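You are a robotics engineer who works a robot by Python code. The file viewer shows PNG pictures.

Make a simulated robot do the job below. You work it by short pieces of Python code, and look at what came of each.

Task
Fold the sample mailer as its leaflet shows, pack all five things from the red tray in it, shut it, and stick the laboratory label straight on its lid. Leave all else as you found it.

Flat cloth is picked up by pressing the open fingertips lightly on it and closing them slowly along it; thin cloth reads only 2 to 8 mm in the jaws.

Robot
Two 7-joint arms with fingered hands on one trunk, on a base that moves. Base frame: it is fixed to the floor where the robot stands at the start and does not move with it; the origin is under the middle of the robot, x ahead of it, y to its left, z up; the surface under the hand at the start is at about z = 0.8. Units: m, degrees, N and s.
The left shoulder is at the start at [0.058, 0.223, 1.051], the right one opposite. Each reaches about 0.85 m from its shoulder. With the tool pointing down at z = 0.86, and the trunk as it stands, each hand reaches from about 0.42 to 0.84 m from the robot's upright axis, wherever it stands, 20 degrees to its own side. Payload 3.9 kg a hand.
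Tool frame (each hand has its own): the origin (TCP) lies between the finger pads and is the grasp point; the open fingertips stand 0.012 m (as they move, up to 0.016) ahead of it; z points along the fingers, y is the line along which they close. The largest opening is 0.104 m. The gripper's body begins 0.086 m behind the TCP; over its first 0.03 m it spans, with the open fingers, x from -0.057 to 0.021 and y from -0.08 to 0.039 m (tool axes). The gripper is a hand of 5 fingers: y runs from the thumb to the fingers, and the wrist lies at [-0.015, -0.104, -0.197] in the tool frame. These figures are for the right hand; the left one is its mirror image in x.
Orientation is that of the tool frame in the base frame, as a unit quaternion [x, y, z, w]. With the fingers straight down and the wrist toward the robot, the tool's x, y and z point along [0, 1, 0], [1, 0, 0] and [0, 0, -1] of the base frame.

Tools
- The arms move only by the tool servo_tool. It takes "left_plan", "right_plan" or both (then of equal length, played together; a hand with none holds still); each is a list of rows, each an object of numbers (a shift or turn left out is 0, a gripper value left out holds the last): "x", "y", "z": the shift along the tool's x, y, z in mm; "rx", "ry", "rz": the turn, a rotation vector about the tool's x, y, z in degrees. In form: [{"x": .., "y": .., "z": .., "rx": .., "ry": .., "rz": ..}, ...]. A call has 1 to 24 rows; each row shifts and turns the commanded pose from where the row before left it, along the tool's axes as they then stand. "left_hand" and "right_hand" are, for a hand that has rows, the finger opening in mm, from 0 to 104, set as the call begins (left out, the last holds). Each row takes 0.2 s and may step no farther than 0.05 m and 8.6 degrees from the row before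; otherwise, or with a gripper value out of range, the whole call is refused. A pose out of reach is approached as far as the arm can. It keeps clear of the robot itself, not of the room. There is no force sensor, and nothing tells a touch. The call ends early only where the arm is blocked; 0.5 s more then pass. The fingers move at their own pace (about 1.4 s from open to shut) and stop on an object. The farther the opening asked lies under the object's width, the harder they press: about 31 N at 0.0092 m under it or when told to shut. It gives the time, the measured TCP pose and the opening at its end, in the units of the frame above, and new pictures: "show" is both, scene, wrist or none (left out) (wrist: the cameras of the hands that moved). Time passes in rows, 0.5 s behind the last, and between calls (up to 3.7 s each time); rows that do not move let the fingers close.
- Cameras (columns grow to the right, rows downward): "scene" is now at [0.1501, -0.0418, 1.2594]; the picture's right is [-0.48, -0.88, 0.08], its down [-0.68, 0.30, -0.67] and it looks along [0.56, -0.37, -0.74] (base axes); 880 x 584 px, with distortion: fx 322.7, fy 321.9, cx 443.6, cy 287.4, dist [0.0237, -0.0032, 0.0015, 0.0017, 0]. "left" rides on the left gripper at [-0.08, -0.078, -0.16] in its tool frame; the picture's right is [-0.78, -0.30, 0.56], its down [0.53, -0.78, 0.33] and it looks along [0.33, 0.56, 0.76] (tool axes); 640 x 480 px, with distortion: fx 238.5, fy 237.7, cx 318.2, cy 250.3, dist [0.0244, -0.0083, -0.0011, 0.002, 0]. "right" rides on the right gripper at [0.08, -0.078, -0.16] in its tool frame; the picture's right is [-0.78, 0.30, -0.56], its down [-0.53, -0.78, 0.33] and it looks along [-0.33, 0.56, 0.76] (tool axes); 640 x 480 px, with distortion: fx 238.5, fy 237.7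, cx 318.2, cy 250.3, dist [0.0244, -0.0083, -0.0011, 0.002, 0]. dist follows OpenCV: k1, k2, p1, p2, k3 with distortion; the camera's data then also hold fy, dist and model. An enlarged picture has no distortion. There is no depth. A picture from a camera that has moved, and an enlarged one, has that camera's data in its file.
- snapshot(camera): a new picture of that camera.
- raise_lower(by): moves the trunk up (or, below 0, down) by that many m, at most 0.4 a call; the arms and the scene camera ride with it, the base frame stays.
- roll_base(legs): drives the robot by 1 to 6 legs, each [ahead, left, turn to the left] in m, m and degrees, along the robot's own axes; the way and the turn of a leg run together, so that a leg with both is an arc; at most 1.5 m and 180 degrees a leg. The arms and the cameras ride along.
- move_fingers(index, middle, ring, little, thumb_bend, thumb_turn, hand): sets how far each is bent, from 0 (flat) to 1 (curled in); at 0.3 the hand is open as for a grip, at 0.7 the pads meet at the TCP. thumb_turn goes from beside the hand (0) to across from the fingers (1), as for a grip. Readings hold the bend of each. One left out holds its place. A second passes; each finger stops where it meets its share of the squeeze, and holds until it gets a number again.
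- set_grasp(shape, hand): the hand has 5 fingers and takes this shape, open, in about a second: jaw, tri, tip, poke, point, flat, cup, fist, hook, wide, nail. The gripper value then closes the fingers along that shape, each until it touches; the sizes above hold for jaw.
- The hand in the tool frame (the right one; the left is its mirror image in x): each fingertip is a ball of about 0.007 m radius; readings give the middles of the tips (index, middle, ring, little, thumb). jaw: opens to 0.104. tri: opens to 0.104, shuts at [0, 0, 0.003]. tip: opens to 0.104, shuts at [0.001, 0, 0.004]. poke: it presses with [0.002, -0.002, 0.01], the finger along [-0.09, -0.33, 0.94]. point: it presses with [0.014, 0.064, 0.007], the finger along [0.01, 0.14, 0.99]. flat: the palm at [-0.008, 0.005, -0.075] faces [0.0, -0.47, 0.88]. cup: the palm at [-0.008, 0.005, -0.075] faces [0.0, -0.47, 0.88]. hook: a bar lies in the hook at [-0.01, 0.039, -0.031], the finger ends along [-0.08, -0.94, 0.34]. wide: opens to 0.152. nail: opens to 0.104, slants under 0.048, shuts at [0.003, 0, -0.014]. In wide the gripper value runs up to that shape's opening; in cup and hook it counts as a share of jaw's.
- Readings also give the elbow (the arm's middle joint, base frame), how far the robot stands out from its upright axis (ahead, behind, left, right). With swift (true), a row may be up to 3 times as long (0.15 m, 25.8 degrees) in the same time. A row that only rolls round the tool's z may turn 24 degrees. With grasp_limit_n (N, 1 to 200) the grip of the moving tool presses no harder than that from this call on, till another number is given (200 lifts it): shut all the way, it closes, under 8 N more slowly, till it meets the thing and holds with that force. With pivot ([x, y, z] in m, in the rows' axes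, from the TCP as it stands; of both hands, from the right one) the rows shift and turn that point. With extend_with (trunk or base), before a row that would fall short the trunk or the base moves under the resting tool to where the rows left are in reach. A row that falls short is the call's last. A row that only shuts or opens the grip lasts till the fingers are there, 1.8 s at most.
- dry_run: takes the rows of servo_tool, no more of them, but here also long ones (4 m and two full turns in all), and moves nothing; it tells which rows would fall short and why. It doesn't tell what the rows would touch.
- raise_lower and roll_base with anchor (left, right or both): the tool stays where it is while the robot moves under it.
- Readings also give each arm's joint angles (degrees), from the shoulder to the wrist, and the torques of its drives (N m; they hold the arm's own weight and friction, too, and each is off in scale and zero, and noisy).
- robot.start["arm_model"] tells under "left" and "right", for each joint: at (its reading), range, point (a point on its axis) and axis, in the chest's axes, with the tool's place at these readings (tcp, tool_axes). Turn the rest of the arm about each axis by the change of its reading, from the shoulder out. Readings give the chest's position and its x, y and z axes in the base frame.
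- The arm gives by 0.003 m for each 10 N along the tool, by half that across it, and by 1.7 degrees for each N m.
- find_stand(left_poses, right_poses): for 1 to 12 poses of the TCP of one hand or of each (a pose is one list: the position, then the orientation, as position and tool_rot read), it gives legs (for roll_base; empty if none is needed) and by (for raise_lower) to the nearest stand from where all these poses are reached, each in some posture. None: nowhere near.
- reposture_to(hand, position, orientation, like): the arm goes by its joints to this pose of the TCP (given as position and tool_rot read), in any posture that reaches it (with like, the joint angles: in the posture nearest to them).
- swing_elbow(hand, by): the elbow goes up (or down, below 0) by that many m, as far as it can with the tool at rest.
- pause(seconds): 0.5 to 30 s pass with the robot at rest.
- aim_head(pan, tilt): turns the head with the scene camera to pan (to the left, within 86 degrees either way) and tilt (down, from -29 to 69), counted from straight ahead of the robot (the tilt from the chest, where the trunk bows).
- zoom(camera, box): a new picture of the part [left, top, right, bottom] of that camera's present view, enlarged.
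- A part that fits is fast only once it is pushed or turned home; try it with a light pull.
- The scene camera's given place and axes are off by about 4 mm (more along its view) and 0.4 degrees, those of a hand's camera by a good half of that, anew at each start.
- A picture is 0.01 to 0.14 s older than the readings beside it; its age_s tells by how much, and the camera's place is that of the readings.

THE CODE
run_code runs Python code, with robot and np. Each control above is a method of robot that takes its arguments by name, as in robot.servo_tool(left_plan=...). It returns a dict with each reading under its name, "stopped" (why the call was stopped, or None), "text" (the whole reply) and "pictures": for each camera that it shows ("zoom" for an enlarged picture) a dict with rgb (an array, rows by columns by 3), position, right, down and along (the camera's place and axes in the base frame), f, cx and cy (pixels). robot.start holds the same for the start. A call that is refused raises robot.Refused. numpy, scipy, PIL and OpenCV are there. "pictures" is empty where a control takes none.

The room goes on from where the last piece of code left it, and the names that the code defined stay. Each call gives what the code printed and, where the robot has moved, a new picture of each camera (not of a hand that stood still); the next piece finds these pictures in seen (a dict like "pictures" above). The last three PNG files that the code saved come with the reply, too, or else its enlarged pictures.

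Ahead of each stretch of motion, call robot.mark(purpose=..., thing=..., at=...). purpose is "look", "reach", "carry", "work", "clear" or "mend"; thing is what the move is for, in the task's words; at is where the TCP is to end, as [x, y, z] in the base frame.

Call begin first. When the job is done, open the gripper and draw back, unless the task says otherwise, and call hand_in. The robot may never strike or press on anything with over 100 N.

Request:
begin()

```text
The code runs in /workdir/runs/start0.
clock: 0.0
left_position: [0.5281, 0.35, 1.0539]
left_tool_rot: [0.708, 0.707, 0.0, 0.0]
left_opening: 0.1036
left_shape: jaw
left_bend: [0.3, 0.3, 0.3, 0.3, 0.3, 0.97]
left_fingertips: [[-0.0061, 0.0584, 0.0025], [0.0111, 0.0588, 0.0044], [0.0286, 0.0602, 0.0001], [0.0438, 0.057, -0.0192], [-0.0007, -0.0579, 0.0016]]
left_joint angles: [98.7, 60.9, -50.1, 99.0, 73.6, -98.1, 30.7]
left_joint torques: [12.11, 0.21, 5.9, 0.34, -0.31, 0.73, 0.06]
left_elbow: [0.2325, 0.5048, 1.0625]
right_position: [0.3357, -0.3709, 1.0401]
right_tool_rot: [0.707, 0.707, 0.0, 0.0]
right_opening: 0.1038
right_shape: jaw
right_bend: [0.3, 0.3, 0.3, 0.3, 0.3, 0.97]
right_fingertips: [[0.0064, 0.0578, 0.0031], [-0.0103, 0.0594, 0.0032], [-0.0281, 0.0591, 0.0004], [-0.0424, 0.0573, -0.0193], [0.0003, -0.0596, 0.002]]
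right_joint angles: [49.9, 127.0, -16.4, 130.2, 114.1, -58.9, 26.8]
right_joint torques: [1.85, 6.82, 3.94, -4.3, -0.46, 0.78, 0.14]
right_elbow: [-0.0519, -0.4892, 1.2111]
trunk travel left (down, up): [-0.175, 0.216]
robot x, y, heading: [-0.0008, 0.0004, 0.2]
stands out: [0.603, 0.424, 0.578, 0.567]
chest position: [0.0199, 0.001, 1.0572]
chest axes: [[0.986, 0.0, -0.1669], [0.0, 1.0, 0.0], [0.1669, 0.0, 0.986]]
head pan, tilt: [-28.8, 39.2]
at 0 s; pictures: scene, right, left
```

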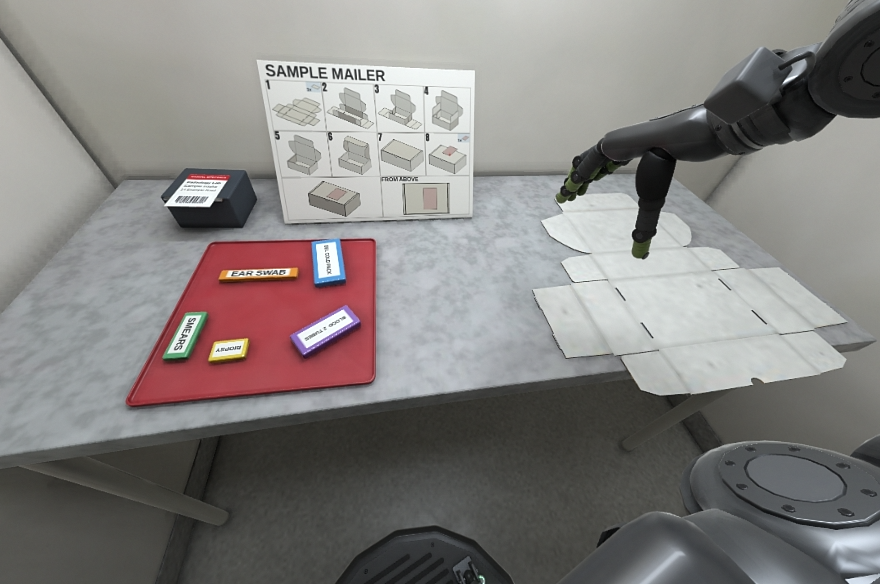

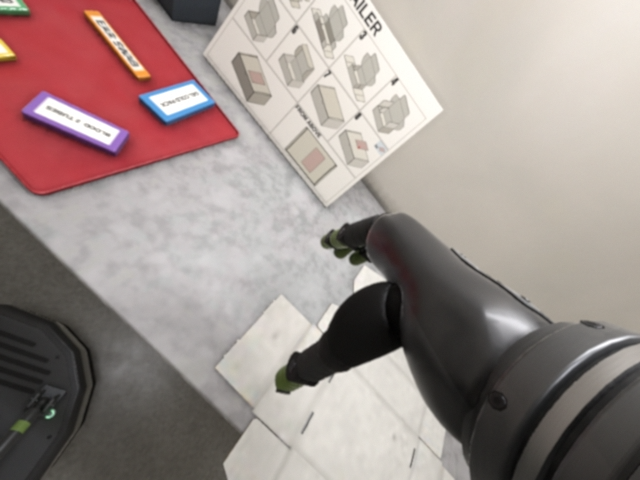

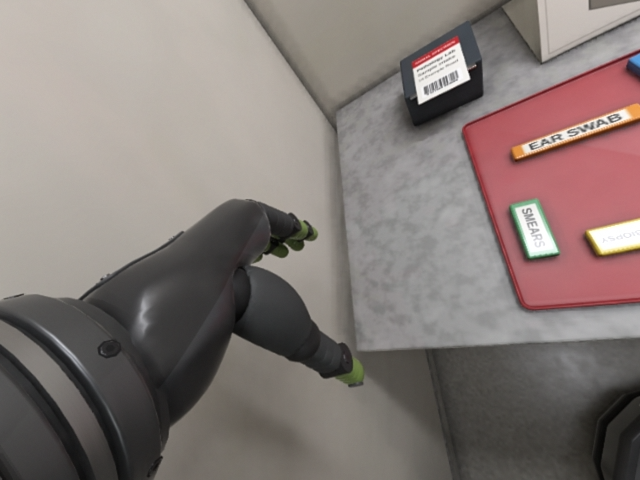

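```python
from PIL import Image
import numpy as np
def save(p,name):
    Image.fromarray(p['rgb']).save(name)
r=robot.zoom(camera='scene',box=[250,50,490,230])
print(r['text'])
print(r['pictures']['zoom']['rgb'].shape)
save(r['pictures']['zoom'],'z1.png')
r=robot.zoom(camera='scene',box=[520,170,880,410])
save(r['pictures']['zoom'],'z2.png')
print(robot.start['arm_model'])
print({k:v for k,v in robot.start['pictures']['scene'].items() if k!='rgb'})
```

```text
3.25 times; it has an f, cx and cy of its own
(580, 880, 3)
{'left': {'at': [98.74, 60.87, -50.13, 99.02, 73.57, -98.07, 30.74], 'range': [[-66.0, 170.0], [-23.0, 147.0], [-147.0, 147.0], [2.0, 144.0], [-164.0, 164.0], [-115.0, 115.0], [-172.0, 172.0]], 'point': [[0.0396, 0.1536, 0.0006], [0.0396, 0.2231, 0.0006], [0.0868, 0.3089, 0.0078], [0.2085, 0.5018, 0.0395], [0.2664, 0.4689, 0.1125], [0.3657, 0.3649, 0.2595], [0.4056, 0.3649, 0.2217]], 'axis': [[0.0, -1.0, 0.0], [-0.1523, 0.0, 0.9883], [-0.4811, -0.8735, -0.0741], [0.6703, -0.3121, -0.6733], [-0.4826, 0.5059, -0.715], [-0.3511, -0.8596, -0.3712], [-0.7267, 0.0001, 0.687]], 'slides': [False, False, False, False, False, False, False], 'tcp': [0.5016, 0.3498, 0.0825], 'tool_axes': [[0.0, 1.0, -0.0002], [0.986, 0.0001, 0.1669], [0.1669, -0.0002, -0.986]]}, 'right': {'at': [49.95, 126.98, -16.37, 130.2, 114.1, -58.89, 26.81], 'range': [[-66.0, 170.0], [-23.0, 147.0], [-147.0, 147.0], [2.0, 144.0], [-164.0, 164.0], [-115.0, 115.0], [-172.0, 172.0]], 'point': [[0.0396, -0.1535, 0.0006], [0.0396, -0.223, 0.0006], [-0.0057, -0.3015, 0.0386], [-0.0956, -0.4881, 0.1391], [-0.0053, -0.4651, 0.1721], [0.1799, -0.3857, 0.2134], [0.2198, -0.3857, 0.1756]], 'axis': [[0.0, -1.0, 0.0], [-0.6432, 0.0, -0.7657], [-0.4606, -0.7988, 0.3869], [-0.4056, 0.5772, 0.7087], [0.9003, 0.3862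, 0.2008], [0.3097, -0.8925, 0.328], [0.727, 0.0, -0.6866]], 'slides': [False, False, False, False, False, False, False], 'tcp': [0.3159, -0.3707, 0.0364], 'tool_axes': [[0.0001, 1.0, 0.0], [0.9859, -0.0001, 0.1674], [0.1674, 0.0, -0.9859]]}}
{'position': array([ 0.1501, -0.0418,  1.2594]), 'right': array([-0.4756, -0.876 ,  0.0805]), 'down': array([-0.6751,  0.3048, -0.6718]), 'along': array([ 0.564 , -0.3738, -0.7363]), 'f': 322.7, 'cx': 443.6, 'cy': 287.4, 'fy': 321.9, 'dist': array([ 0.0237, -0.0032,  0.0015,  0.0017,  0.    ]), 'model': 'radial', 'age_s': 0.034}
at 0 s; pictures: z1.png, z2.png
```

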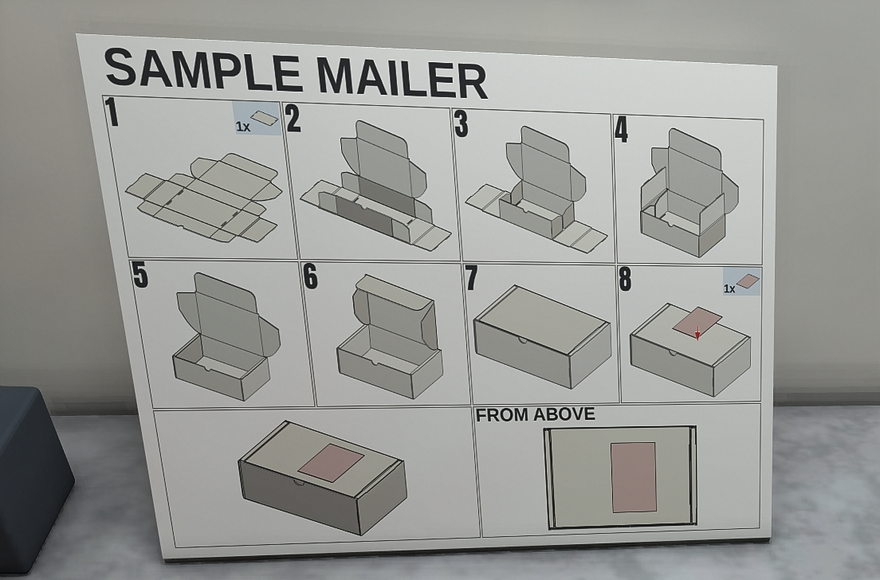

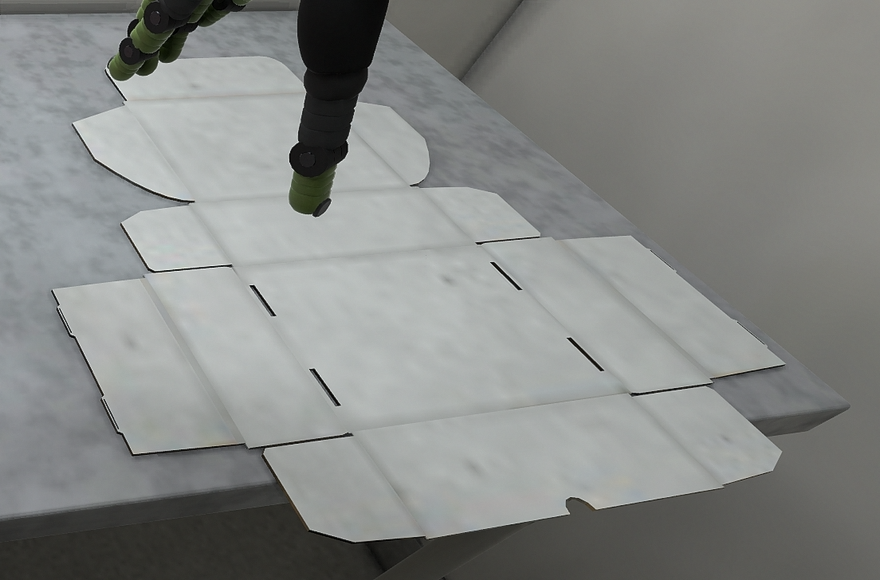

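```python
r=robot.zoom(camera='scene',box=[262,78,378,134]); save(r['pictures']['zoom'],'z1.png')
r=robot.zoom(camera='scene',box=[370,80,478,136]); save(r['pictures']['zoom'],'z2.png')
r=robot.zoom(camera='scene',box=[268,128,384,180]); save(r['pictures']['zoom'],'z3.png')
```

```text
at 0 s; pictures: z1.png, z2.png, z3.png
```

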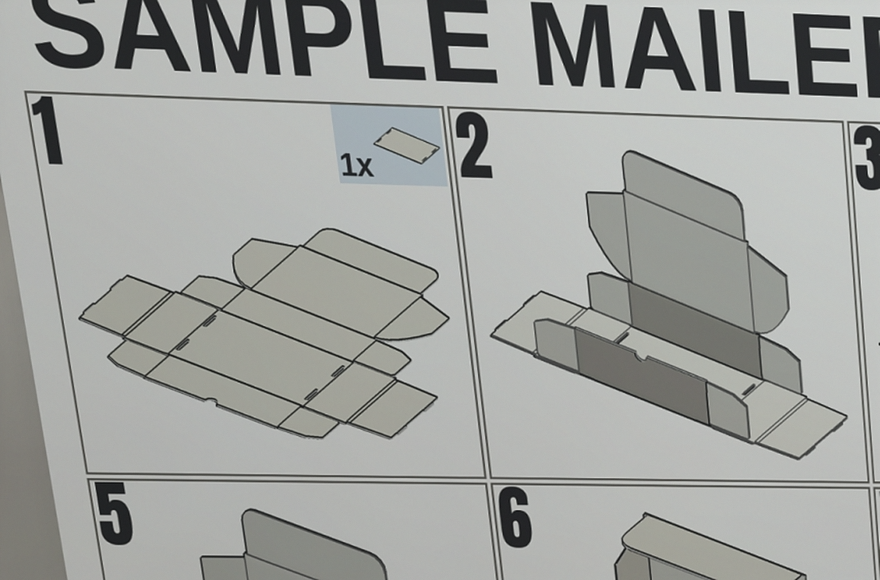

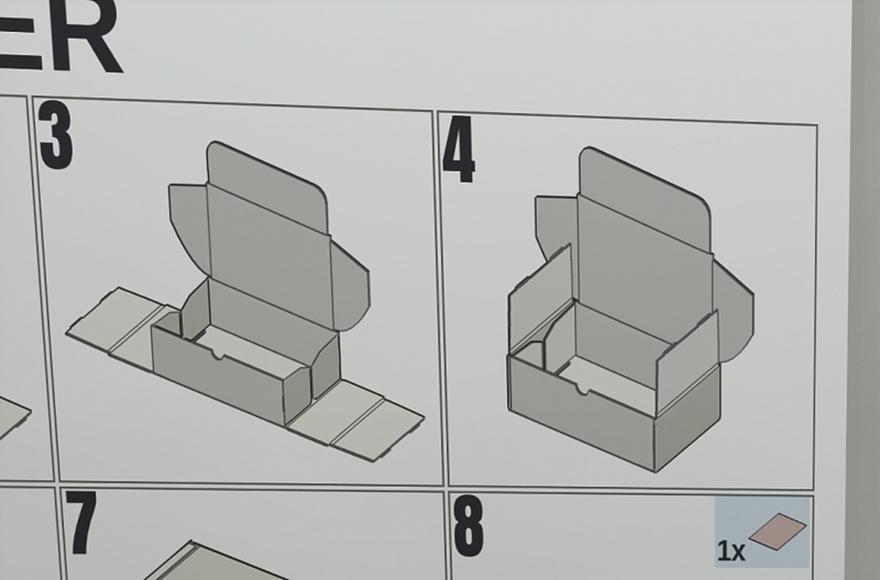

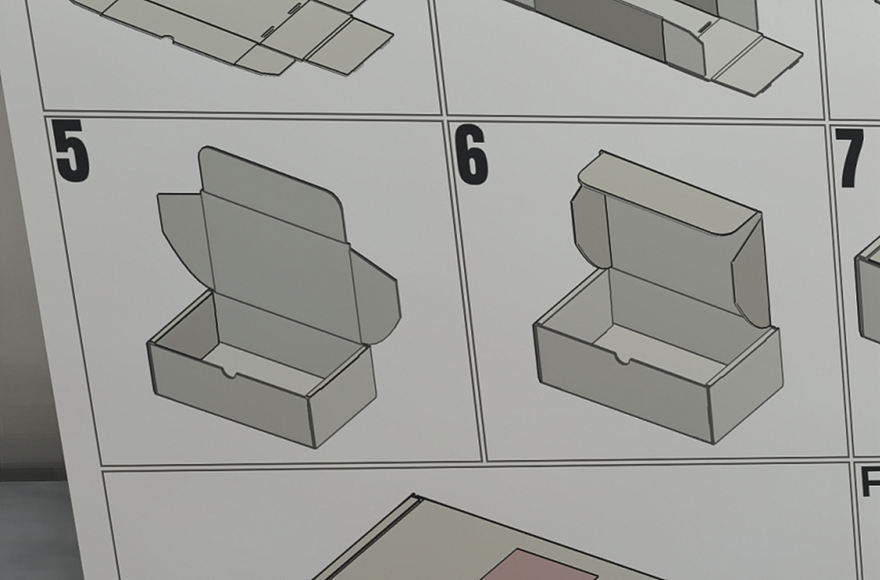

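```python
r=robot.zoom(camera='scene',box=[370,128,480,222]); save(r['pictures']['zoom'],'z1.png')
r=robot.zoom(camera='scene',box=[150,155,270,235]); save(r['pictures']['zoom'],'z2.png')
r=robot.zoom(camera='scene',box=[110,220,400,415]); save(r['pictures']['zoom'],'z3.png')
```

```text
at 0 s; pictures: z1.png, z2.png, z3.png
```

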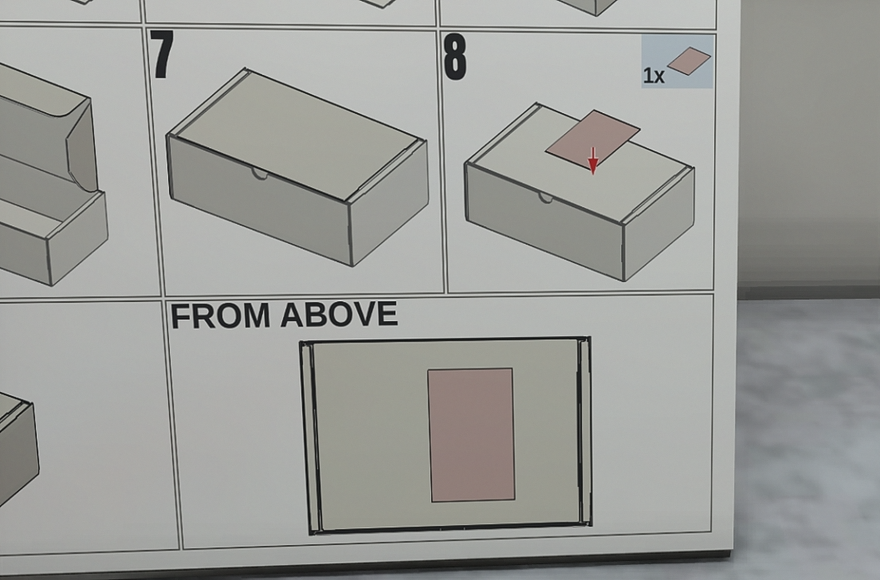

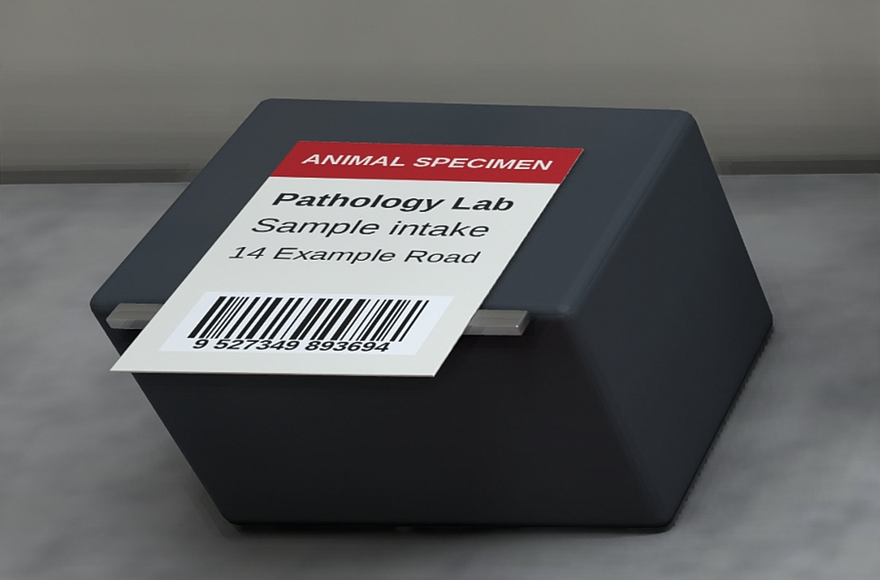

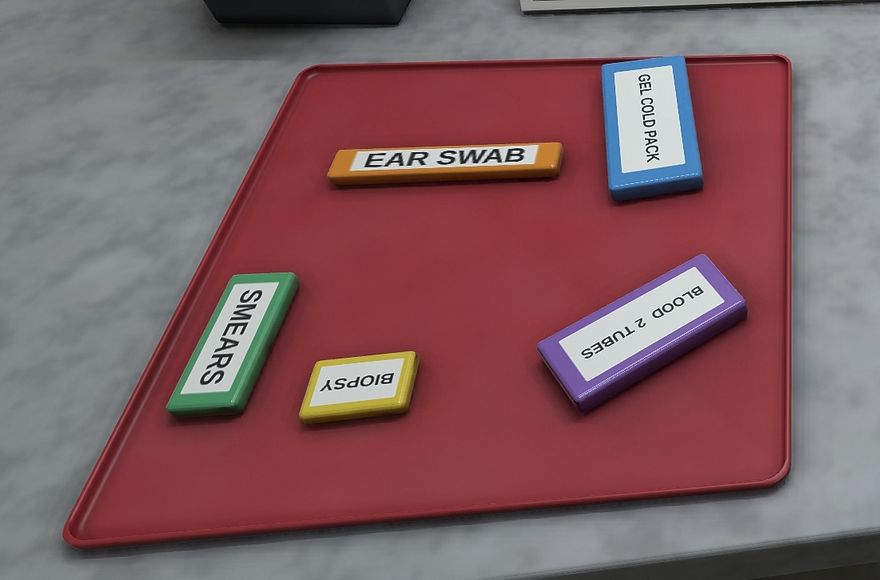

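```python
import cv2
from scipy.spatial.transform import Rotation as Rot
def camK(p):
    fy=p.get('fy',p['f'])
    K=np.array([[p['f'],0,p['cx']],[0,fy,p['cy']],[0,0,1.]])
    d=np.array(p.get('dist',np.zeros(5)),float) if p.get('dist',None) is not None else np.zeros(5)
    return K,d
def camR(p):
    R=np.array([p['right'],p['down'],p['along']],float)
    U,S,Vt=np.linalg.svd(R); return U@Vt
def ray(p,u,v):
    K,d=camK(p)
    xy=cv2.undistortPoints(np.array([[[u,v]]],float),K,d)[0,0]
    r=camR(p).T@np.array([xy[0],xy[1],1.]); return np.array(p['position'],float),r/np.linalg.norm(r)
def onz(p,u,v,z):
    o,r=ray(p,u,v); return o+r*(z-o[2])/r[2]
def proj(p,X):
    K,d=camK(p); X=np.atleast_2d(np.array(X,float))
    Xc=(X-np.array(p['position']))@camR(p).T
    uv,_=cv2.projectPoints(Xc.reshape(-1,1,3),np.zeros(3),np.zeros(3),K,d)
    return uv.reshape(-1,2)
def tri(obs):
    A=np.zeros((3,3));b=np.zeros(3);L=[]
    for p,u,v in obs:
        o,r=ray(p,u,v);M=np.eye(3)-np.outer(r,r);A+=M;b+=M@o;L.append((o,M))
    X=np.linalg.solve(A,b)
    return X,[float(np.linalg.norm(M@(X-o))) for o,M in L]
def topview(p,x0,x1,y0,y1,z,res=0.001):
    # image up = +x, left = +y
    xs=np.arange(x1,x0,-res);ys=np.arange(y1,y0,-res)
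    X,Y=np.meshgrid(xs,ys,indexing='ij')
    P=np.stack([X.ravel(),Y.ravel(),np.full(X.size,z)],1)
    Xc=(P-np.array(p['position']))@camR(p).T
    K,d=camK(p)
    x=Xc[:,0]/Xc[:,2];y=Xc[:,1]/Xc[:,2];r2=x*x+y*y
    k=1+d[0]*r2+d[1]*r2*r2+d[4]*r2**3
    xd=x*k+2*d[2]*x*y+d[3]*(r2+2*x*x);yd=y*k+d[2]*(r2+2*y*y)+2*d[3]*x*y
    u=K[0,0]*xd+K[0,2];v=K[1,1]*yd+K[1,2]
    bad=(Xc[:,2]<=0)|(r2>4);u[bad]=-1;v[bad]=-1
    return cv2.remap(p['rgb'],u.reshape(X.shape).astype(np.float32),v.reshape(X.shape).astype(np.float32),cv2.INTER_CUBIC)
S0=robot.start['pictures']
print(S0.keys())
Image.fromarray(topview(S0['scene'],-0.1,1.1,-1.0,0.6,0.8,0.0015)).save('z1.png')
# triangulate tray corners / mailer corners
sc,ri,le=S0['scene'],S0['right'],S0['left']
print(tri([(sc,374,381),(ri,39,193)]))
print(tri([(sc,375,240),(ri,238,136)]))
print(tri([(sc,128,404),(le,523,308)]))
print(tri([(sc,210,243),(le,464,127)]))
print(tri([(sc,532.5,289),(ri,282,295)]))
print(tri([(sc,566,358),(ri,216,368)]))
```

```text
dict_keys(['scene', 'right', 'left'])
(array([ 0.37436989, -0.08762593,  0.80952074]), [0.0008518727406855184, 0.000851872740685516])
(array([ 0.66937783, -0.20059104,  0.81144658]), [0.002623638428657919, 0.0026236384286578767])
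(array([0.48803279, 0.20917585, 0.80324833]), [0.001722120035648921, 0.0017221200356488278])
(array([0.78477949, 0.09465486, 0.81201237]), [0.0012090255552075276, 0.001209025555207708])
(array([ 0.41650872, -0.42496151,  0.81124027]), [0.002149323437539418, 0.002149323437539468])
(array([ 0.27501223, -0.37905146,  0.80902827]), [0.0009241778220738385, 0.0009241778220738303])
at 0 s; pictures: z1.png
```

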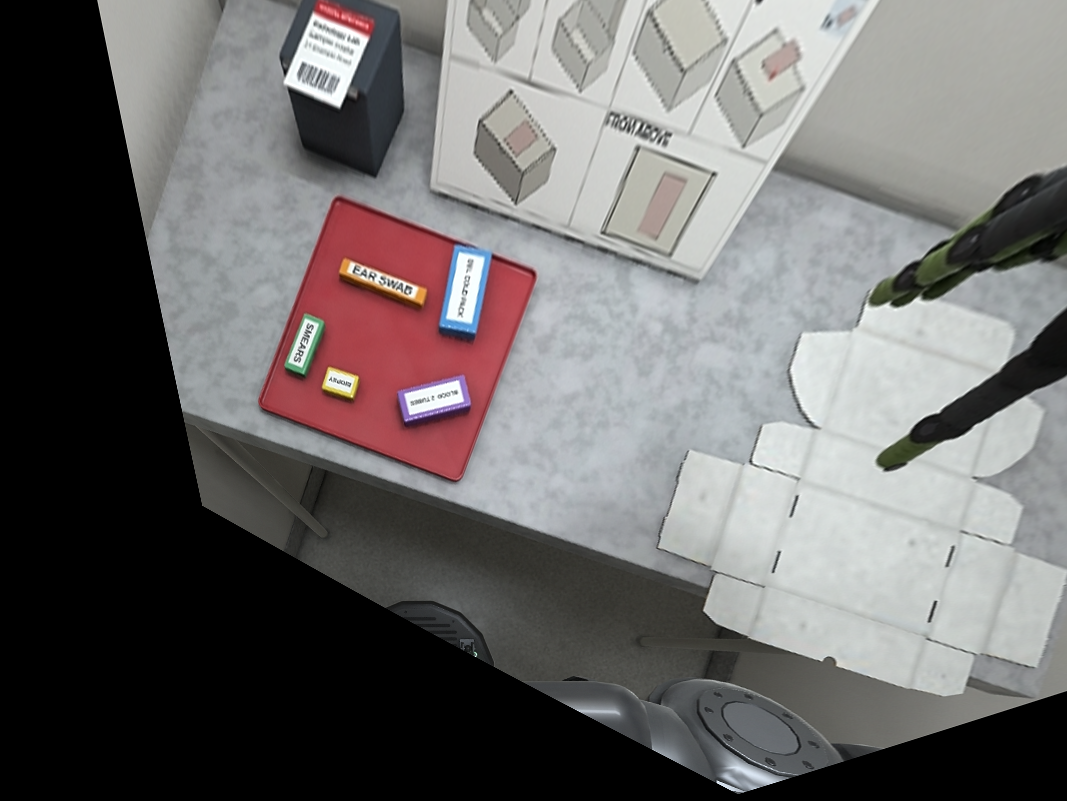

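```python
zm=robot.zoom(camera='scene',box=[520,170,880,410])['pictures']['zoom']
print({k:v for k,v in zm.items() if k!='rgb'})
pts={'FL':(353,434),'FR':(632,394),'BL':(232,265),'BR':(477,243),
'sideL_tip_front':(134,455),'sideL_tip_back':(52,290),'sideR_tip_front':(785,365),'sideR_tip_back':(633,236),
'frontwall_L':(427,538),'frontwall_R':(722,488),'notch':(577,499),
'lidhinge_L':(192,202),'lidhinge_R':(420,186),'lidfront_L':(126,101),
'slotLF_a':(312,369),'slotLF_b':(338,405),'slotLB_a':(252,286),'slotLB_b':(273,316),
'slotRF_a':(570,338),'slotRF_b':(602,371),'slotRB_a':(492,262),'slotRB_b':(520,290),
'tableFR':(850,407),'tableFront':(0,517),'tableRback':(390,20),'rollL_f':(247,446),'rollL_b':(146,277)}
for k,(u,v) in pts.items(): print(k,np.round(onz(zm,u,v,0.808),4))
for k,(u,v) in {'tFL':(0,457),'tBL':(122,178),'tBR':(660,176),'tF':(400,392)}.items(): print(k,np.round(onz(sc,u,v,0.805),4))
Image.fromarray(topview(zm,0.0,0.8,-1.05,-0.3,0.808,0.0008)).save('z1.png')
```

```text
{'position': array([ 0.1501, -0.0418,  1.2594]), 'right': array([-0.4756, -0.876 ,  0.0805]), 'down': array([-0.6751,  0.3048, -0.6718]), 'along': array([ 0.564 , -0.3738, -0.7363]), 'f': 782.4, 'cx': -161.9, 'cy': 284.4, 'age_s': 0.034}
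FL [ 0.2179 -0.5378  0.808 ]
FR [ 0.1422 -0.7773  0.808 ]
BL [ 0.3769 -0.5884  0.808 ]
BR [ 0.3003 -0.8274  0.808 ]
sideL_tip_front [ 0.2756 -0.38    0.808 ]
sideL_tip_back [ 0.4195 -0.4254  0.808 ]
sideR_tip_front [ 0.0984 -0.9359  0.808 ]
sideR_tip_back [ 0.2404 -0.9863  0.808 ]
frontwall_L [ 0.1436 -0.5138  0.808 ]
frontwall_R [ 0.0681 -0.7485  0.808 ]
notch [ 0.1125 -0.6391  0.808 ]
lidhinge_L [ 0.4514 -0.6173  0.808 ]
lidhinge_R [ 0.3752 -0.8529  0.808 ]
lidfront_L [ 0.5999 -0.6727  0.808 ]
slotLF_a [ 0.2706 -0.5592  0.808 ]
slotLF_b [ 0.2394 -0.5493  0.808 ]
slotLB_a [ 0.3521 -0.5851  0.808 ]
slotLB_b [ 0.3212 -0.5747  0.808 ]
slotRF_a [ 0.1966 -0.7903  0.808 ]
slotRF_b [ 0.1655 -0.7788  0.808 ]
slotRB_a [ 0.2792 -0.8161  0.808 ]
slotRB_b [ 0.2474 -0.8054  0.808 ]
tableFR [ 0.0541 -0.9348  0.808 ]
tableFront [ 0.2801 -0.2698  0.808 ]
tableRback [ 0.6056 -1.1338  0.808 ]
rollL_f [ 0.2455 -0.4583  0.808 ]
rollL_b [ 0.3978 -0.5082  0.808 ]
tFL [0.4786 0.3228 0.805 ]
tBL [1.1187 0.2536 0.805 ]
tBR [ 0.6322 -1.1017  0.805 ]
tF [ 0.3431 -0.1158  0.805 ]
at 0 s; pictures: z1.png
```

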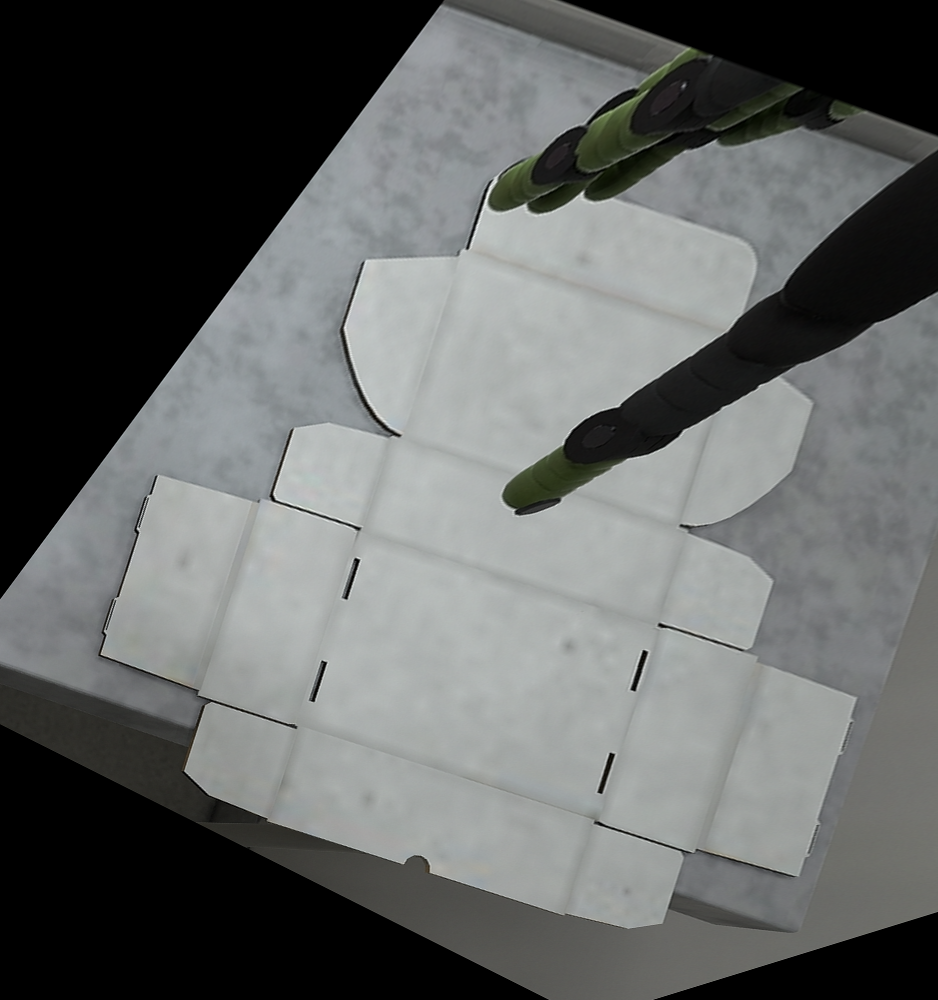

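```python
th=np.radians(-18.3)
ex=np.array([np.cos(th),np.sin(th),0]);ey=np.array([-np.sin(th),np.cos(th),0])
def T(P): P=np.array(P);return np.round([P@ex,P@ey,P[2]],3)
for k,(u,v) in {'rbase1':(690,425),'rbase2':(703,447),'lbase1':(217,440),'lbase2':(201,495),'legR':(627,445),'legL':(224,519)}.items(): print(k,T(onz(sc,u,v,0.0)))
for k,(u,v) in {'tFL':(0,457),'tBL':(122,178),'tBR':(660,176),'tF':(400,392),'tFR':(876,340),'tray1':(374,381),'tray2':(128,404),'tray3':(375,240),'leafR':(472,219),'leafL':(285,224),'disp':(243,228),'disp2':(180,227)}.items(): print(k,T(onz(sc,u,v,0.805)))
for k,(u,v) in pts.items(): print(k,T(onz(zm,u,v,0.808)))
r=robot.zoom(camera='scene',box=[560,330,880,543]); save(r['pictures']['zoom'],'z1.png')
r=robot.zoom(camera='scene',box=[560,0,880,213]); save(r['pictures']['zoom'],'z2.png')
```

```text
rbase1 [ 0.436 -1.149  0.   ]
rbase2 [ 0.355 -1.141  0.   ]
lbase1 [ 0.647  0.621 -0.   ]
lbase2 [0.484 0.623 0.   ]
legR [ 0.403 -0.847  0.   ]
legL [0.407 0.539 0.   ]
tFL [0.353 0.457 0.805]
tBL [0.982 0.592 0.805]
tBR [ 0.946 -0.847  0.805]
tF [ 0.362 -0.002  0.805]
tFR [ 0.347 -0.876  0.805]
tray1 [0.384 0.034 0.805]
tray2 [0.398 0.35  0.805]
tray3 [0.71  0.021 0.805]
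leafR [ 0.771 -0.21   0.805]
leafL [0.78  0.21  0.805]
disp [0.771 0.292 0.805]
disp2 [0.783 0.411 0.805]
FL [ 0.376 -0.442  0.808]
FR [ 0.379 -0.693  0.808]
BL [ 0.543 -0.44   0.808]
BR [ 0.545 -0.691  0.808]
sideL_tip_front [ 0.381 -0.274  0.808]
sideL_tip_back [ 0.532 -0.272  0.808]
sideR_tip_front [ 0.387 -0.858  0.808]
sideR_tip_back [ 0.538 -0.861  0.808]
frontwall_L [ 0.298 -0.443  0.808]
frontwall_R [ 0.3   -0.689  0.808]
notch [ 0.307 -0.571  0.808]
lidhinge_L [ 0.622 -0.444  0.808]
lidhinge_R [ 0.624 -0.692  0.808]
lidfront_L [ 0.781 -0.45   0.808]
slotLF_a [ 0.433 -0.446  0.808]
slotLF_b [ 0.4   -0.446  0.808]
slotLB_a [ 0.518 -0.445  0.808]
slotLB_b [ 0.485 -0.445  0.808]
slotRF_a [ 0.435 -0.689  0.808]
slotRF_b [ 0.402 -0.687  0.808]
slotRB_a [ 0.521 -0.687  0.808]
slotRB_b [ 0.488 -0.687  0.808]
tableFR [ 0.345 -0.871  0.808]
tableFront [ 0.351 -0.168  0.808]
tableRback [ 0.931 -0.886  0.808]
rollL_f [ 0.377 -0.358  0.808]
rollL_b [ 0.537 -0.358  0.808]
at 0 s; pictures: z1.png, z2.png
```

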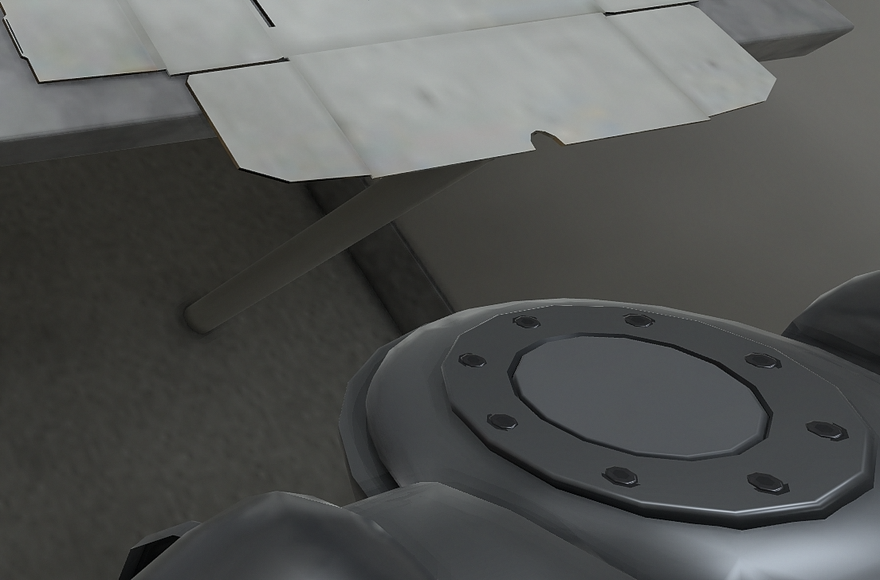

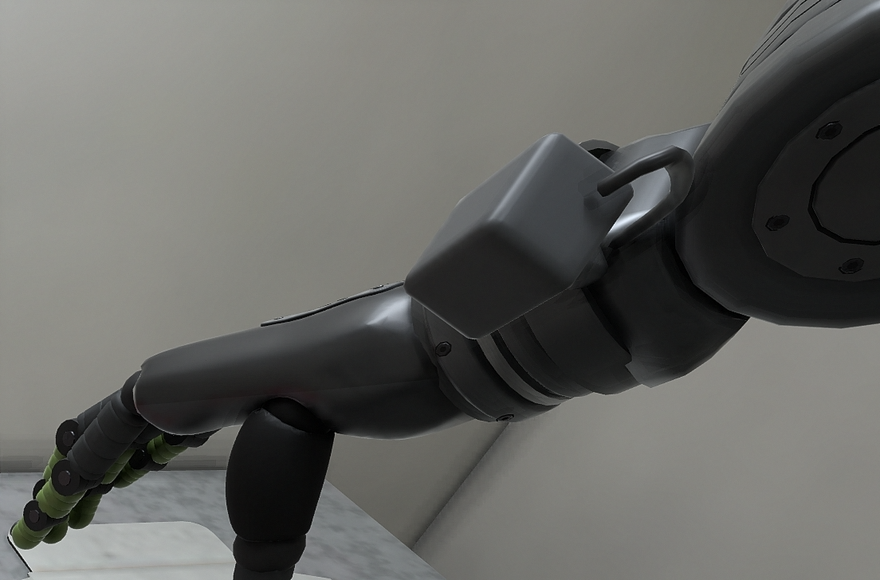

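```python
robot.mark(purpose='look',thing='floor beside the sample mailer',at=[0.3357,-0.3709,1.0401])
r=robot.aim_head(pan=-84,tilt=40)
print(r['text'])
```

```text
clock: 1.6
left_position: [0.5284, 0.3499, 1.0542]
left_tool_rot: [0.708, 0.707, 0.0, 0.0]
left_opening: 0.1036
left_shape: jaw
left_bend: [0.3, 0.3, 0.3, 0.3, 0.3, 0.97]
left_fingertips: [[-0.0061, 0.0584, 0.0025], [0.0111, 0.0588, 0.0044], [0.0286, 0.0602, 0.0001], [0.0438, 0.057, -0.0192], [-0.0007, -0.0579, 0.0016]]
left_joint angles: [98.8, 60.8, -50.1, 98.9, 73.5, -98.1, 30.7]
left_joint torques: [12.04, 0.62, 5.77, 0.42, -0.31, 0.72, 0.07]
left_elbow: [0.2326, 0.4992, 1.0611]
right_position: [0.336, -0.3709, 1.0404]
right_tool_rot: [0.707, 0.707, 0.0, 0.0]
right_opening: 0.1038
right_shape: jaw
right_bend: [0.3, 0.3, 0.3, 0.3, 0.3, 0.97]
right_fingertips: [[0.0064, 0.0578, 0.0031], [-0.0103, 0.0594, 0.0032], [-0.0281, 0.0591, 0.0004], [-0.0424, 0.0573, -0.0193], [0.0003, -0.0596, 0.002]]
right_joint angles: [49.8, 127.0, -16.2, 130.1, 114.1, -58.9, 26.8]
right_joint torques: [2.03, 6.87, 3.91, -4.31, -0.44, 0.76, 0.14]
right_elbow: [-0.0519, -0.4892, 1.2111]
trunk travel left (down, up): [-0.175, 0.216]
robot x, y, heading: [-0.0008, 0.0004, 0.2]
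stands out: [0.604, 0.424, 0.578, 0.567]
chest position: [0.0199, 0.0009, 1.0572]
chest axes: [[0.986, 0.0, -0.1668], [0.0, 1.0, 0.0001], [0.1668, -0.0001, 0.986]]
head pan, tilt: [-84.1, 40.1]
at 2 s; pictures: scene
```

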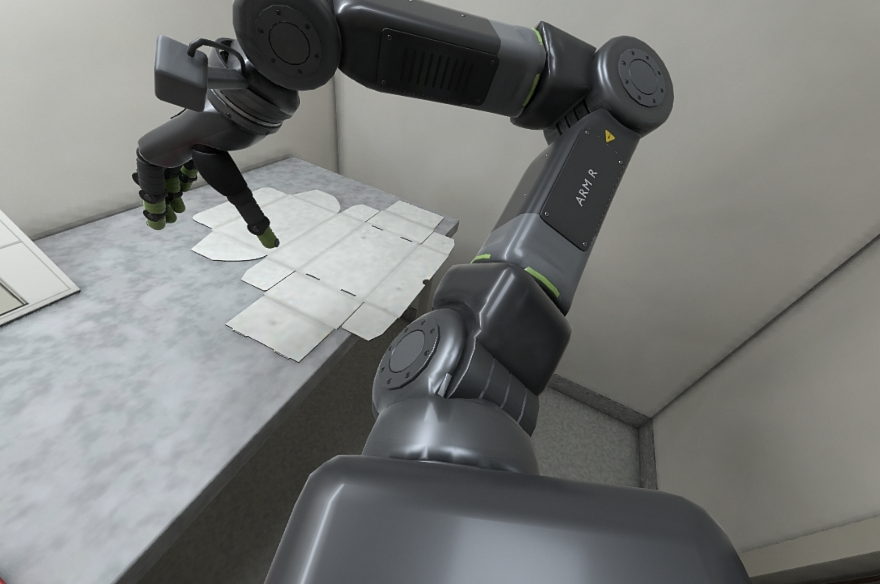

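```python
s1=seen['scene']
for k,(u,v) in {'corner':(639,430),'rw':(553,388),'bw':(640,485)}.items(): print(k,T(onz(s1,u,v,0.0)))
X,e=tri([(s1,226,324),(zm,52,290)]);print(T(X),e)
X,e=tri([(s1,459,221),(zm,850,407)]);print(T(X),e)
r=robot.zoom(camera='scene',box=[180,175,470,368]); save(r['pictures']['zoom'],'z1.png')
r=robot.zoom(camera='scene',box=[215,275,360,372]); save(r['pictures']['zoom'],'z2.png')
```

```text
corner [-0.608 -1.123  0.   ]
rw [-0.218 -1.132  0.   ]
bw [-0.602 -0.876  0.   ]
[ 0.544 -0.281  0.792] [0.0011019827032133082, 0.0011019827032135966]
[ 0.356 -0.926  0.779] [0.0007098245771003175, 0.0007098245771002471]
at 2 s; pictures: z1.png, z2.png
```

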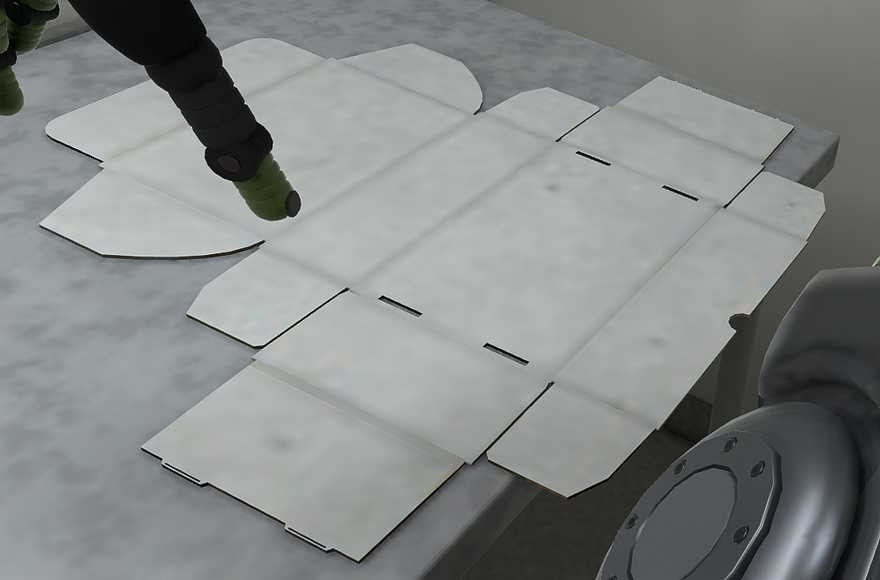

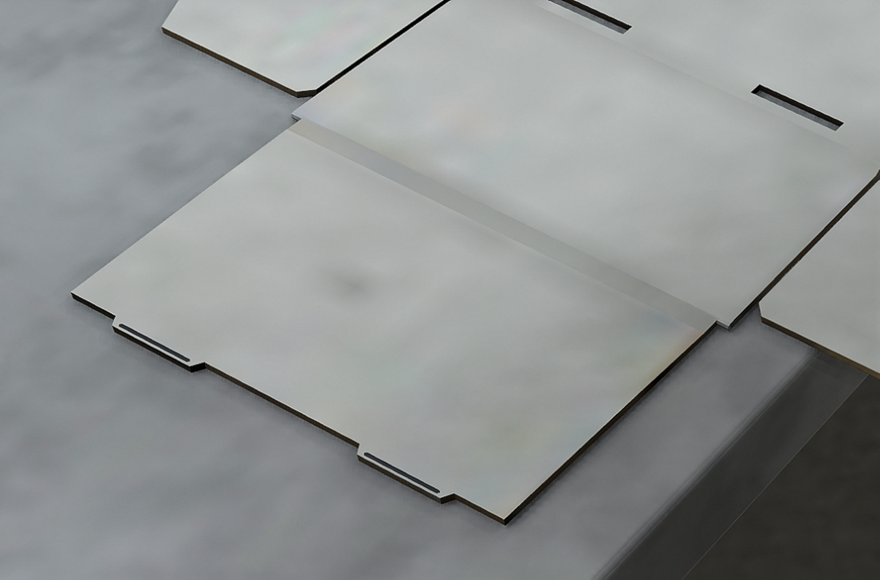

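```python
robot.mark(purpose='reach',thing='sample mailer',at=[0.0,-0.82,1.19])
r=robot.roll_base(legs=[[-0.172,-0.405,-18.5]])
print(r['stopped'],r['robot x, y, heading'],r['stands out'])
r=robot.raise_lower(by=0.15)
print(r['stopped'])
r=robot.aim_head(pan=-4,tilt=46)
print(r['text'])
print(r.keys())
```

```text
None [-0.2257, -0.3638, -18.0] [0.604, 0.424, 0.577, 0.567]
None
clock: 9.0
left_position: [0.3835, -0.1947, 1.2028]
left_tool_rot: [0.81, 0.587, 0.0, -0.002]
left_opening: 0.1036
left_shape: jaw
left_bend: [0.3, 0.3, 0.3, 0.3, 0.3, 0.97]
left_fingertips: [[-0.0061, 0.0584, 0.0025], [0.0111, 0.0588, 0.0044], [0.0286, 0.0602, 0.0001], [0.0438, 0.057, -0.0192], [-0.0007, -0.0579, 0.0016]]
left_joint angles: [80.9, 49.6, -35.6, 90.3, 60.9, -103.4, 23.1]
left_joint torques: [14.24, 1.53, 5.32, 2.23, -0.22, 0.8, 0.08]
left_elbow: [0.1433, 0.0059, 1.1852]
right_position: [-0.0234, -0.8201, 1.1896]
right_tool_rot: [0.809, 0.587, -0.001, -0.001]
right_opening: 0.1038
right_shape: jaw
right_bend: [0.3, 0.3, 0.3, 0.3, 0.3, 0.97]
right_fingertips: [[0.0064, 0.0578, 0.0031], [-0.0103, 0.0594, 0.0032], [-0.0281, 0.0591, 0.0004], [-0.0424, 0.0573, -0.0193], [0.0003, -0.0596, 0.002]]
right_joint angles: [31.7, 110.5, -3.4, 125.5, 101.6, -70.3, 34.0]
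right_joint torques: [4.53, 8.79, 4.63, -3.19, -0.57, 0.71, 0.14]
right_elbow: [-0.4163, -0.8638, 1.3155]
trunk travel left (down, up): [-0.325, 0.066]
robot x, y, heading: [-0.2257, -0.3638, -18.0]
stands out: [0.603, 0.354, 0.543, 0.608]
chest position: [-0.2495, -0.3556, 1.2081]
chest axes: [[0.9505, -0.3103, -0.0186], [0.3104, 0.9506, 0.0003], [0.0176, -0.0061, 0.9998]]
head pan, tilt: [-4.0, 46.0]
dict_keys(['stopped', 'text', 'clock', 'left_position', 'left_tool_rot', 'left_opening', 'left_shape', 'left_bend', 'left_fingertips', 'left_joint angles', 'left_joint torques', 'left_elbow', 'right_position', 'right_tool_rot', 'right_opening', 'right_shape', 'right_bend', 'right_fingertips', 'right_joint angles', 'right_joint torques', 'right_elbow', 'trunk travel left (down, up)', 'robot x, y, heading', 'stands out', 'chest position', 'chest axes', 'head pan, tilt', 'pictures'])
at 9 s; pictures: scene, right, left
```

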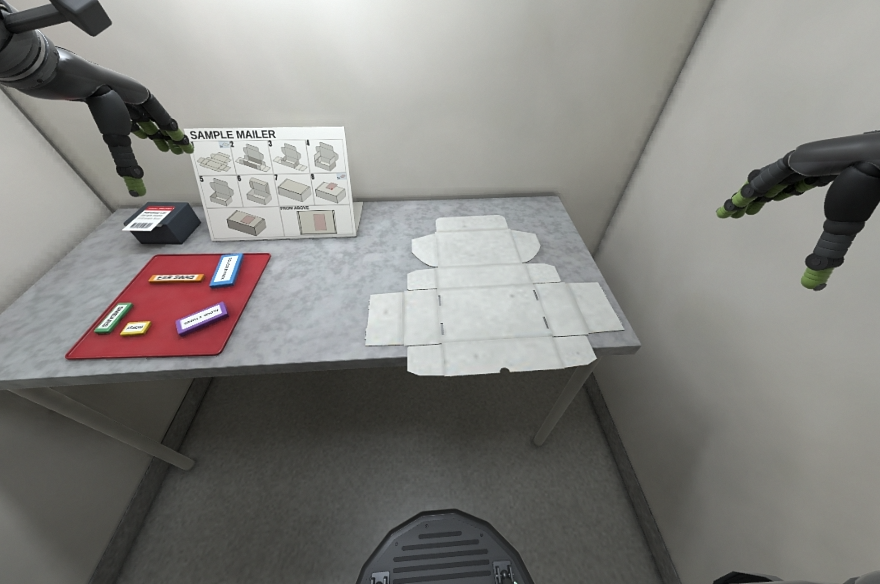

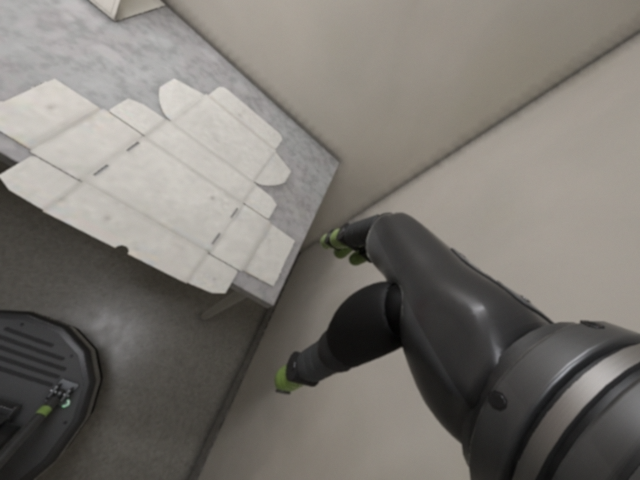

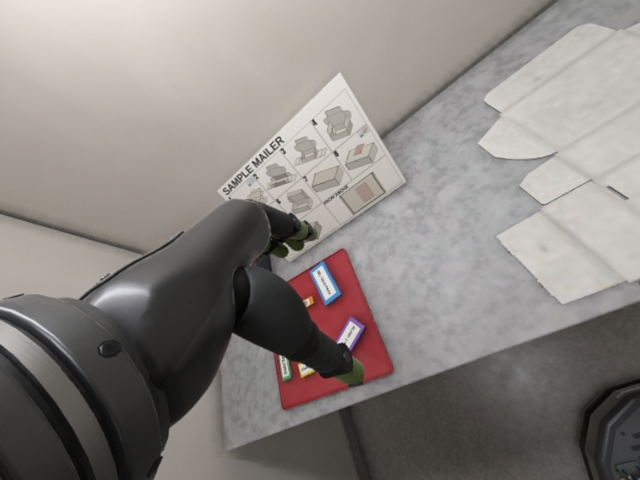

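```python
R=r  # last readings
S2=dict(seen)
z2=robot.zoom(camera='scene',box=[350,200,650,398])['pictures']['zoom']; save(z2,'z1.png')
z2r=robot.zoom(camera='right',box=[0,60,345,319])['pictures']['zoom']; save(z2r,'z2.png')
z2l=robot.zoom(camera='left',box=[400,0,640,320])['pictures']['zoom']; save(z2l,'z3.png')
print({k:v for k,v in z2.items() if k!='rgb'})
```

```text
{'position': array([-0.152 , -0.3942,  1.4183]), 'right': array([-0.376 , -0.9266,  0.001 ]), 'down': array([-0.6784,  0.2745, -0.6815]), 'along': array([ 0.6312, -0.2569, -0.7318]), 'f': 946.7, 'cx': 278.0, 'cy': 256.8, 'age_s': 0.022}
at 9 s; pictures: z1.png, z2.png, z3.png
```

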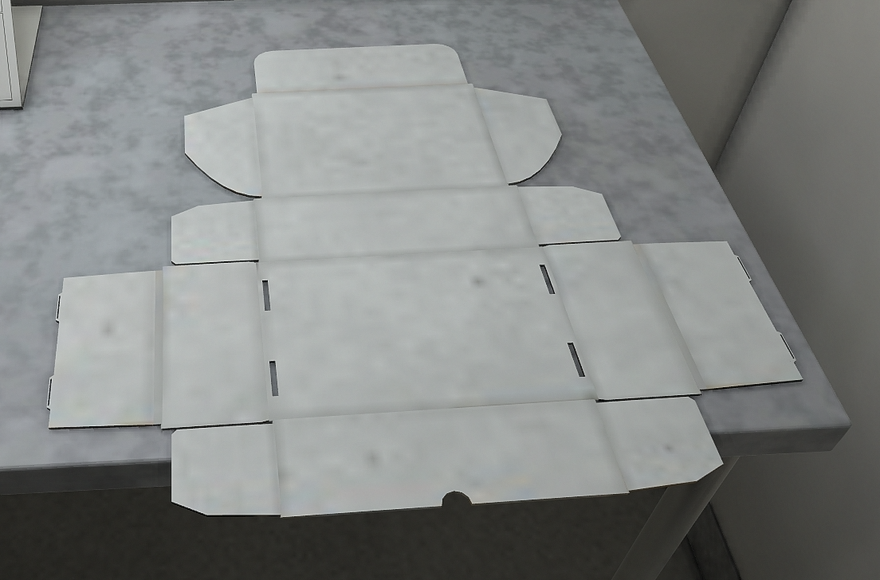

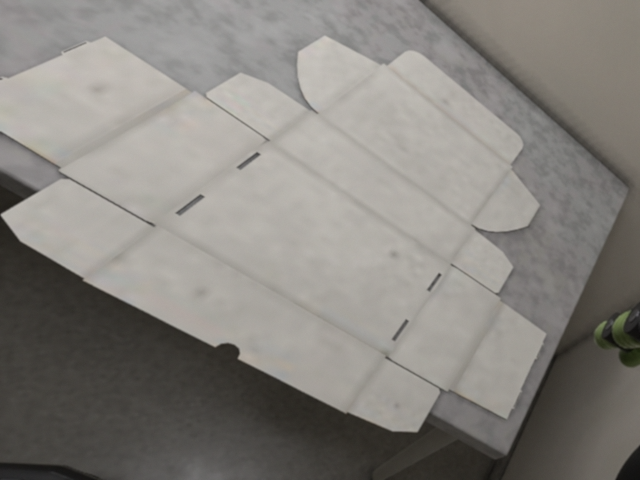

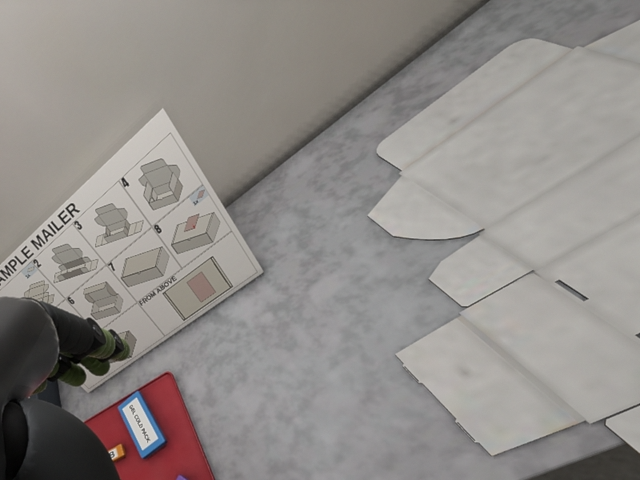

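```python
obs={
'sideL_tip_back':[(z2,64,278),(z2r,105,37),(z2l,396,354),(zm,52,290)],
'sideL_tip_front':[(z2,49,427),(z2l,492,455),(zm,134,455)],
'sideR_tip_back':[(z2,727,241),(z2r,546,333),(zm,633,236)],
'sideR_tip_front':[(z2,802,379),(z2r,506,419),(zm,785,365)],
'BL':[(z2,258,261),(z2r,269,140),(z2l,533,271),(zm,232,265)],
'FL':[(z2,271,422),(z2r,154,225),(zm,353,434)],
'FR':[(z2,597,401),(z2r,386,356),(zm,632,394)],
'BR':[(z2,540,245),(z2r,451,264),(zm,477,243)],
'slotLB':[(z2,266.5,295),(z2r,248.5,161),(z2l,571.5,290),(zm,262.5,301)],
'slotLF':[(z2,273.5,378),(z2r,190,205),(zm,325,387)],
'slotRB':[(z2,547,279),(z2r,434,282),(zm,506,276)],
'slotRF':[(z2,576.5,359.5),(z2r,400.5,330),(zm,586,354.5)],
'lidflapL':[(z2,185,115),(z2r,324,36),(z2l,368,215),(zm,73,123)],
'fwL':[(z2,281,517),(z2r,83,279),(zm,427,538)],
'fwR':[(z2,628,493),(z2r,348,412),(zm,722,488)],
}
for k,o in obs.items():
    X,e=tri(o);print(k,T(X),np.round(e,4))
print({k:(v if k!='rgb' else 0) for k,v in z2r.items()})
```

```text
sideL_tip_back [ 0.533 -0.274  0.805] [0.0025 0.0034 0.0004 0.0011]
sideL_tip_front [ 0.382 -0.275  0.807] [0.0014 0.0012 0.0007]
sideR_tip_back [ 0.537 -0.862  0.808] [0.0022 0.0032 0.0011]
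sideR_tip_front [ 0.387 -0.863  0.806] [0.0026 0.0039 0.0016]
BL [ 0.543 -0.442  0.805] [0.0018 0.003  0.0011 0.0017]
FL [ 0.375 -0.444  0.806] [0.0017 0.0029 0.0012]
FR [ 0.378 -0.695  0.807] [0.0015 0.0029 0.0017]
BR [ 0.545 -0.694  0.806] [0.0022 0.0038 0.0018]
slotLB [ 0.502 -0.447  0.805] [0.0025 0.0035 0.0007 0.0012]
slotLF [ 0.415 -0.448  0.806] [0.0022 0.0036 0.0015]
slotRB [ 0.504 -0.69   0.806] [0.0023 0.0037 0.0016]
slotRF [ 0.417 -0.691  0.806] [0.0022 0.0034 0.0015]
lidflapL [ 0.748 -0.378  0.806] [0.0032 0.0044 0.0004 0.0012]
fwL [ 0.297 -0.446  0.806] [0.0015 0.0028 0.0014]
fwR [ 0.3   -0.696  0.804] [0.0017 0.0024 0.0009]
{'position': array([-0.0721, -0.7198,  1.3488]), 'right': array([ 0.043 , -0.8305,  0.5553]), 'down': array([-0.9047, -0.2681, -0.3309]), 'along': array([ 0.4237, -0.4882, -0.763 ]), 'f': 444.0, 'cx': 590.2, 'cy': 351.7, 'age_s': 0.041, 'rgb': 0}
at 9 s; pictures: none, as the robot has not moved
```

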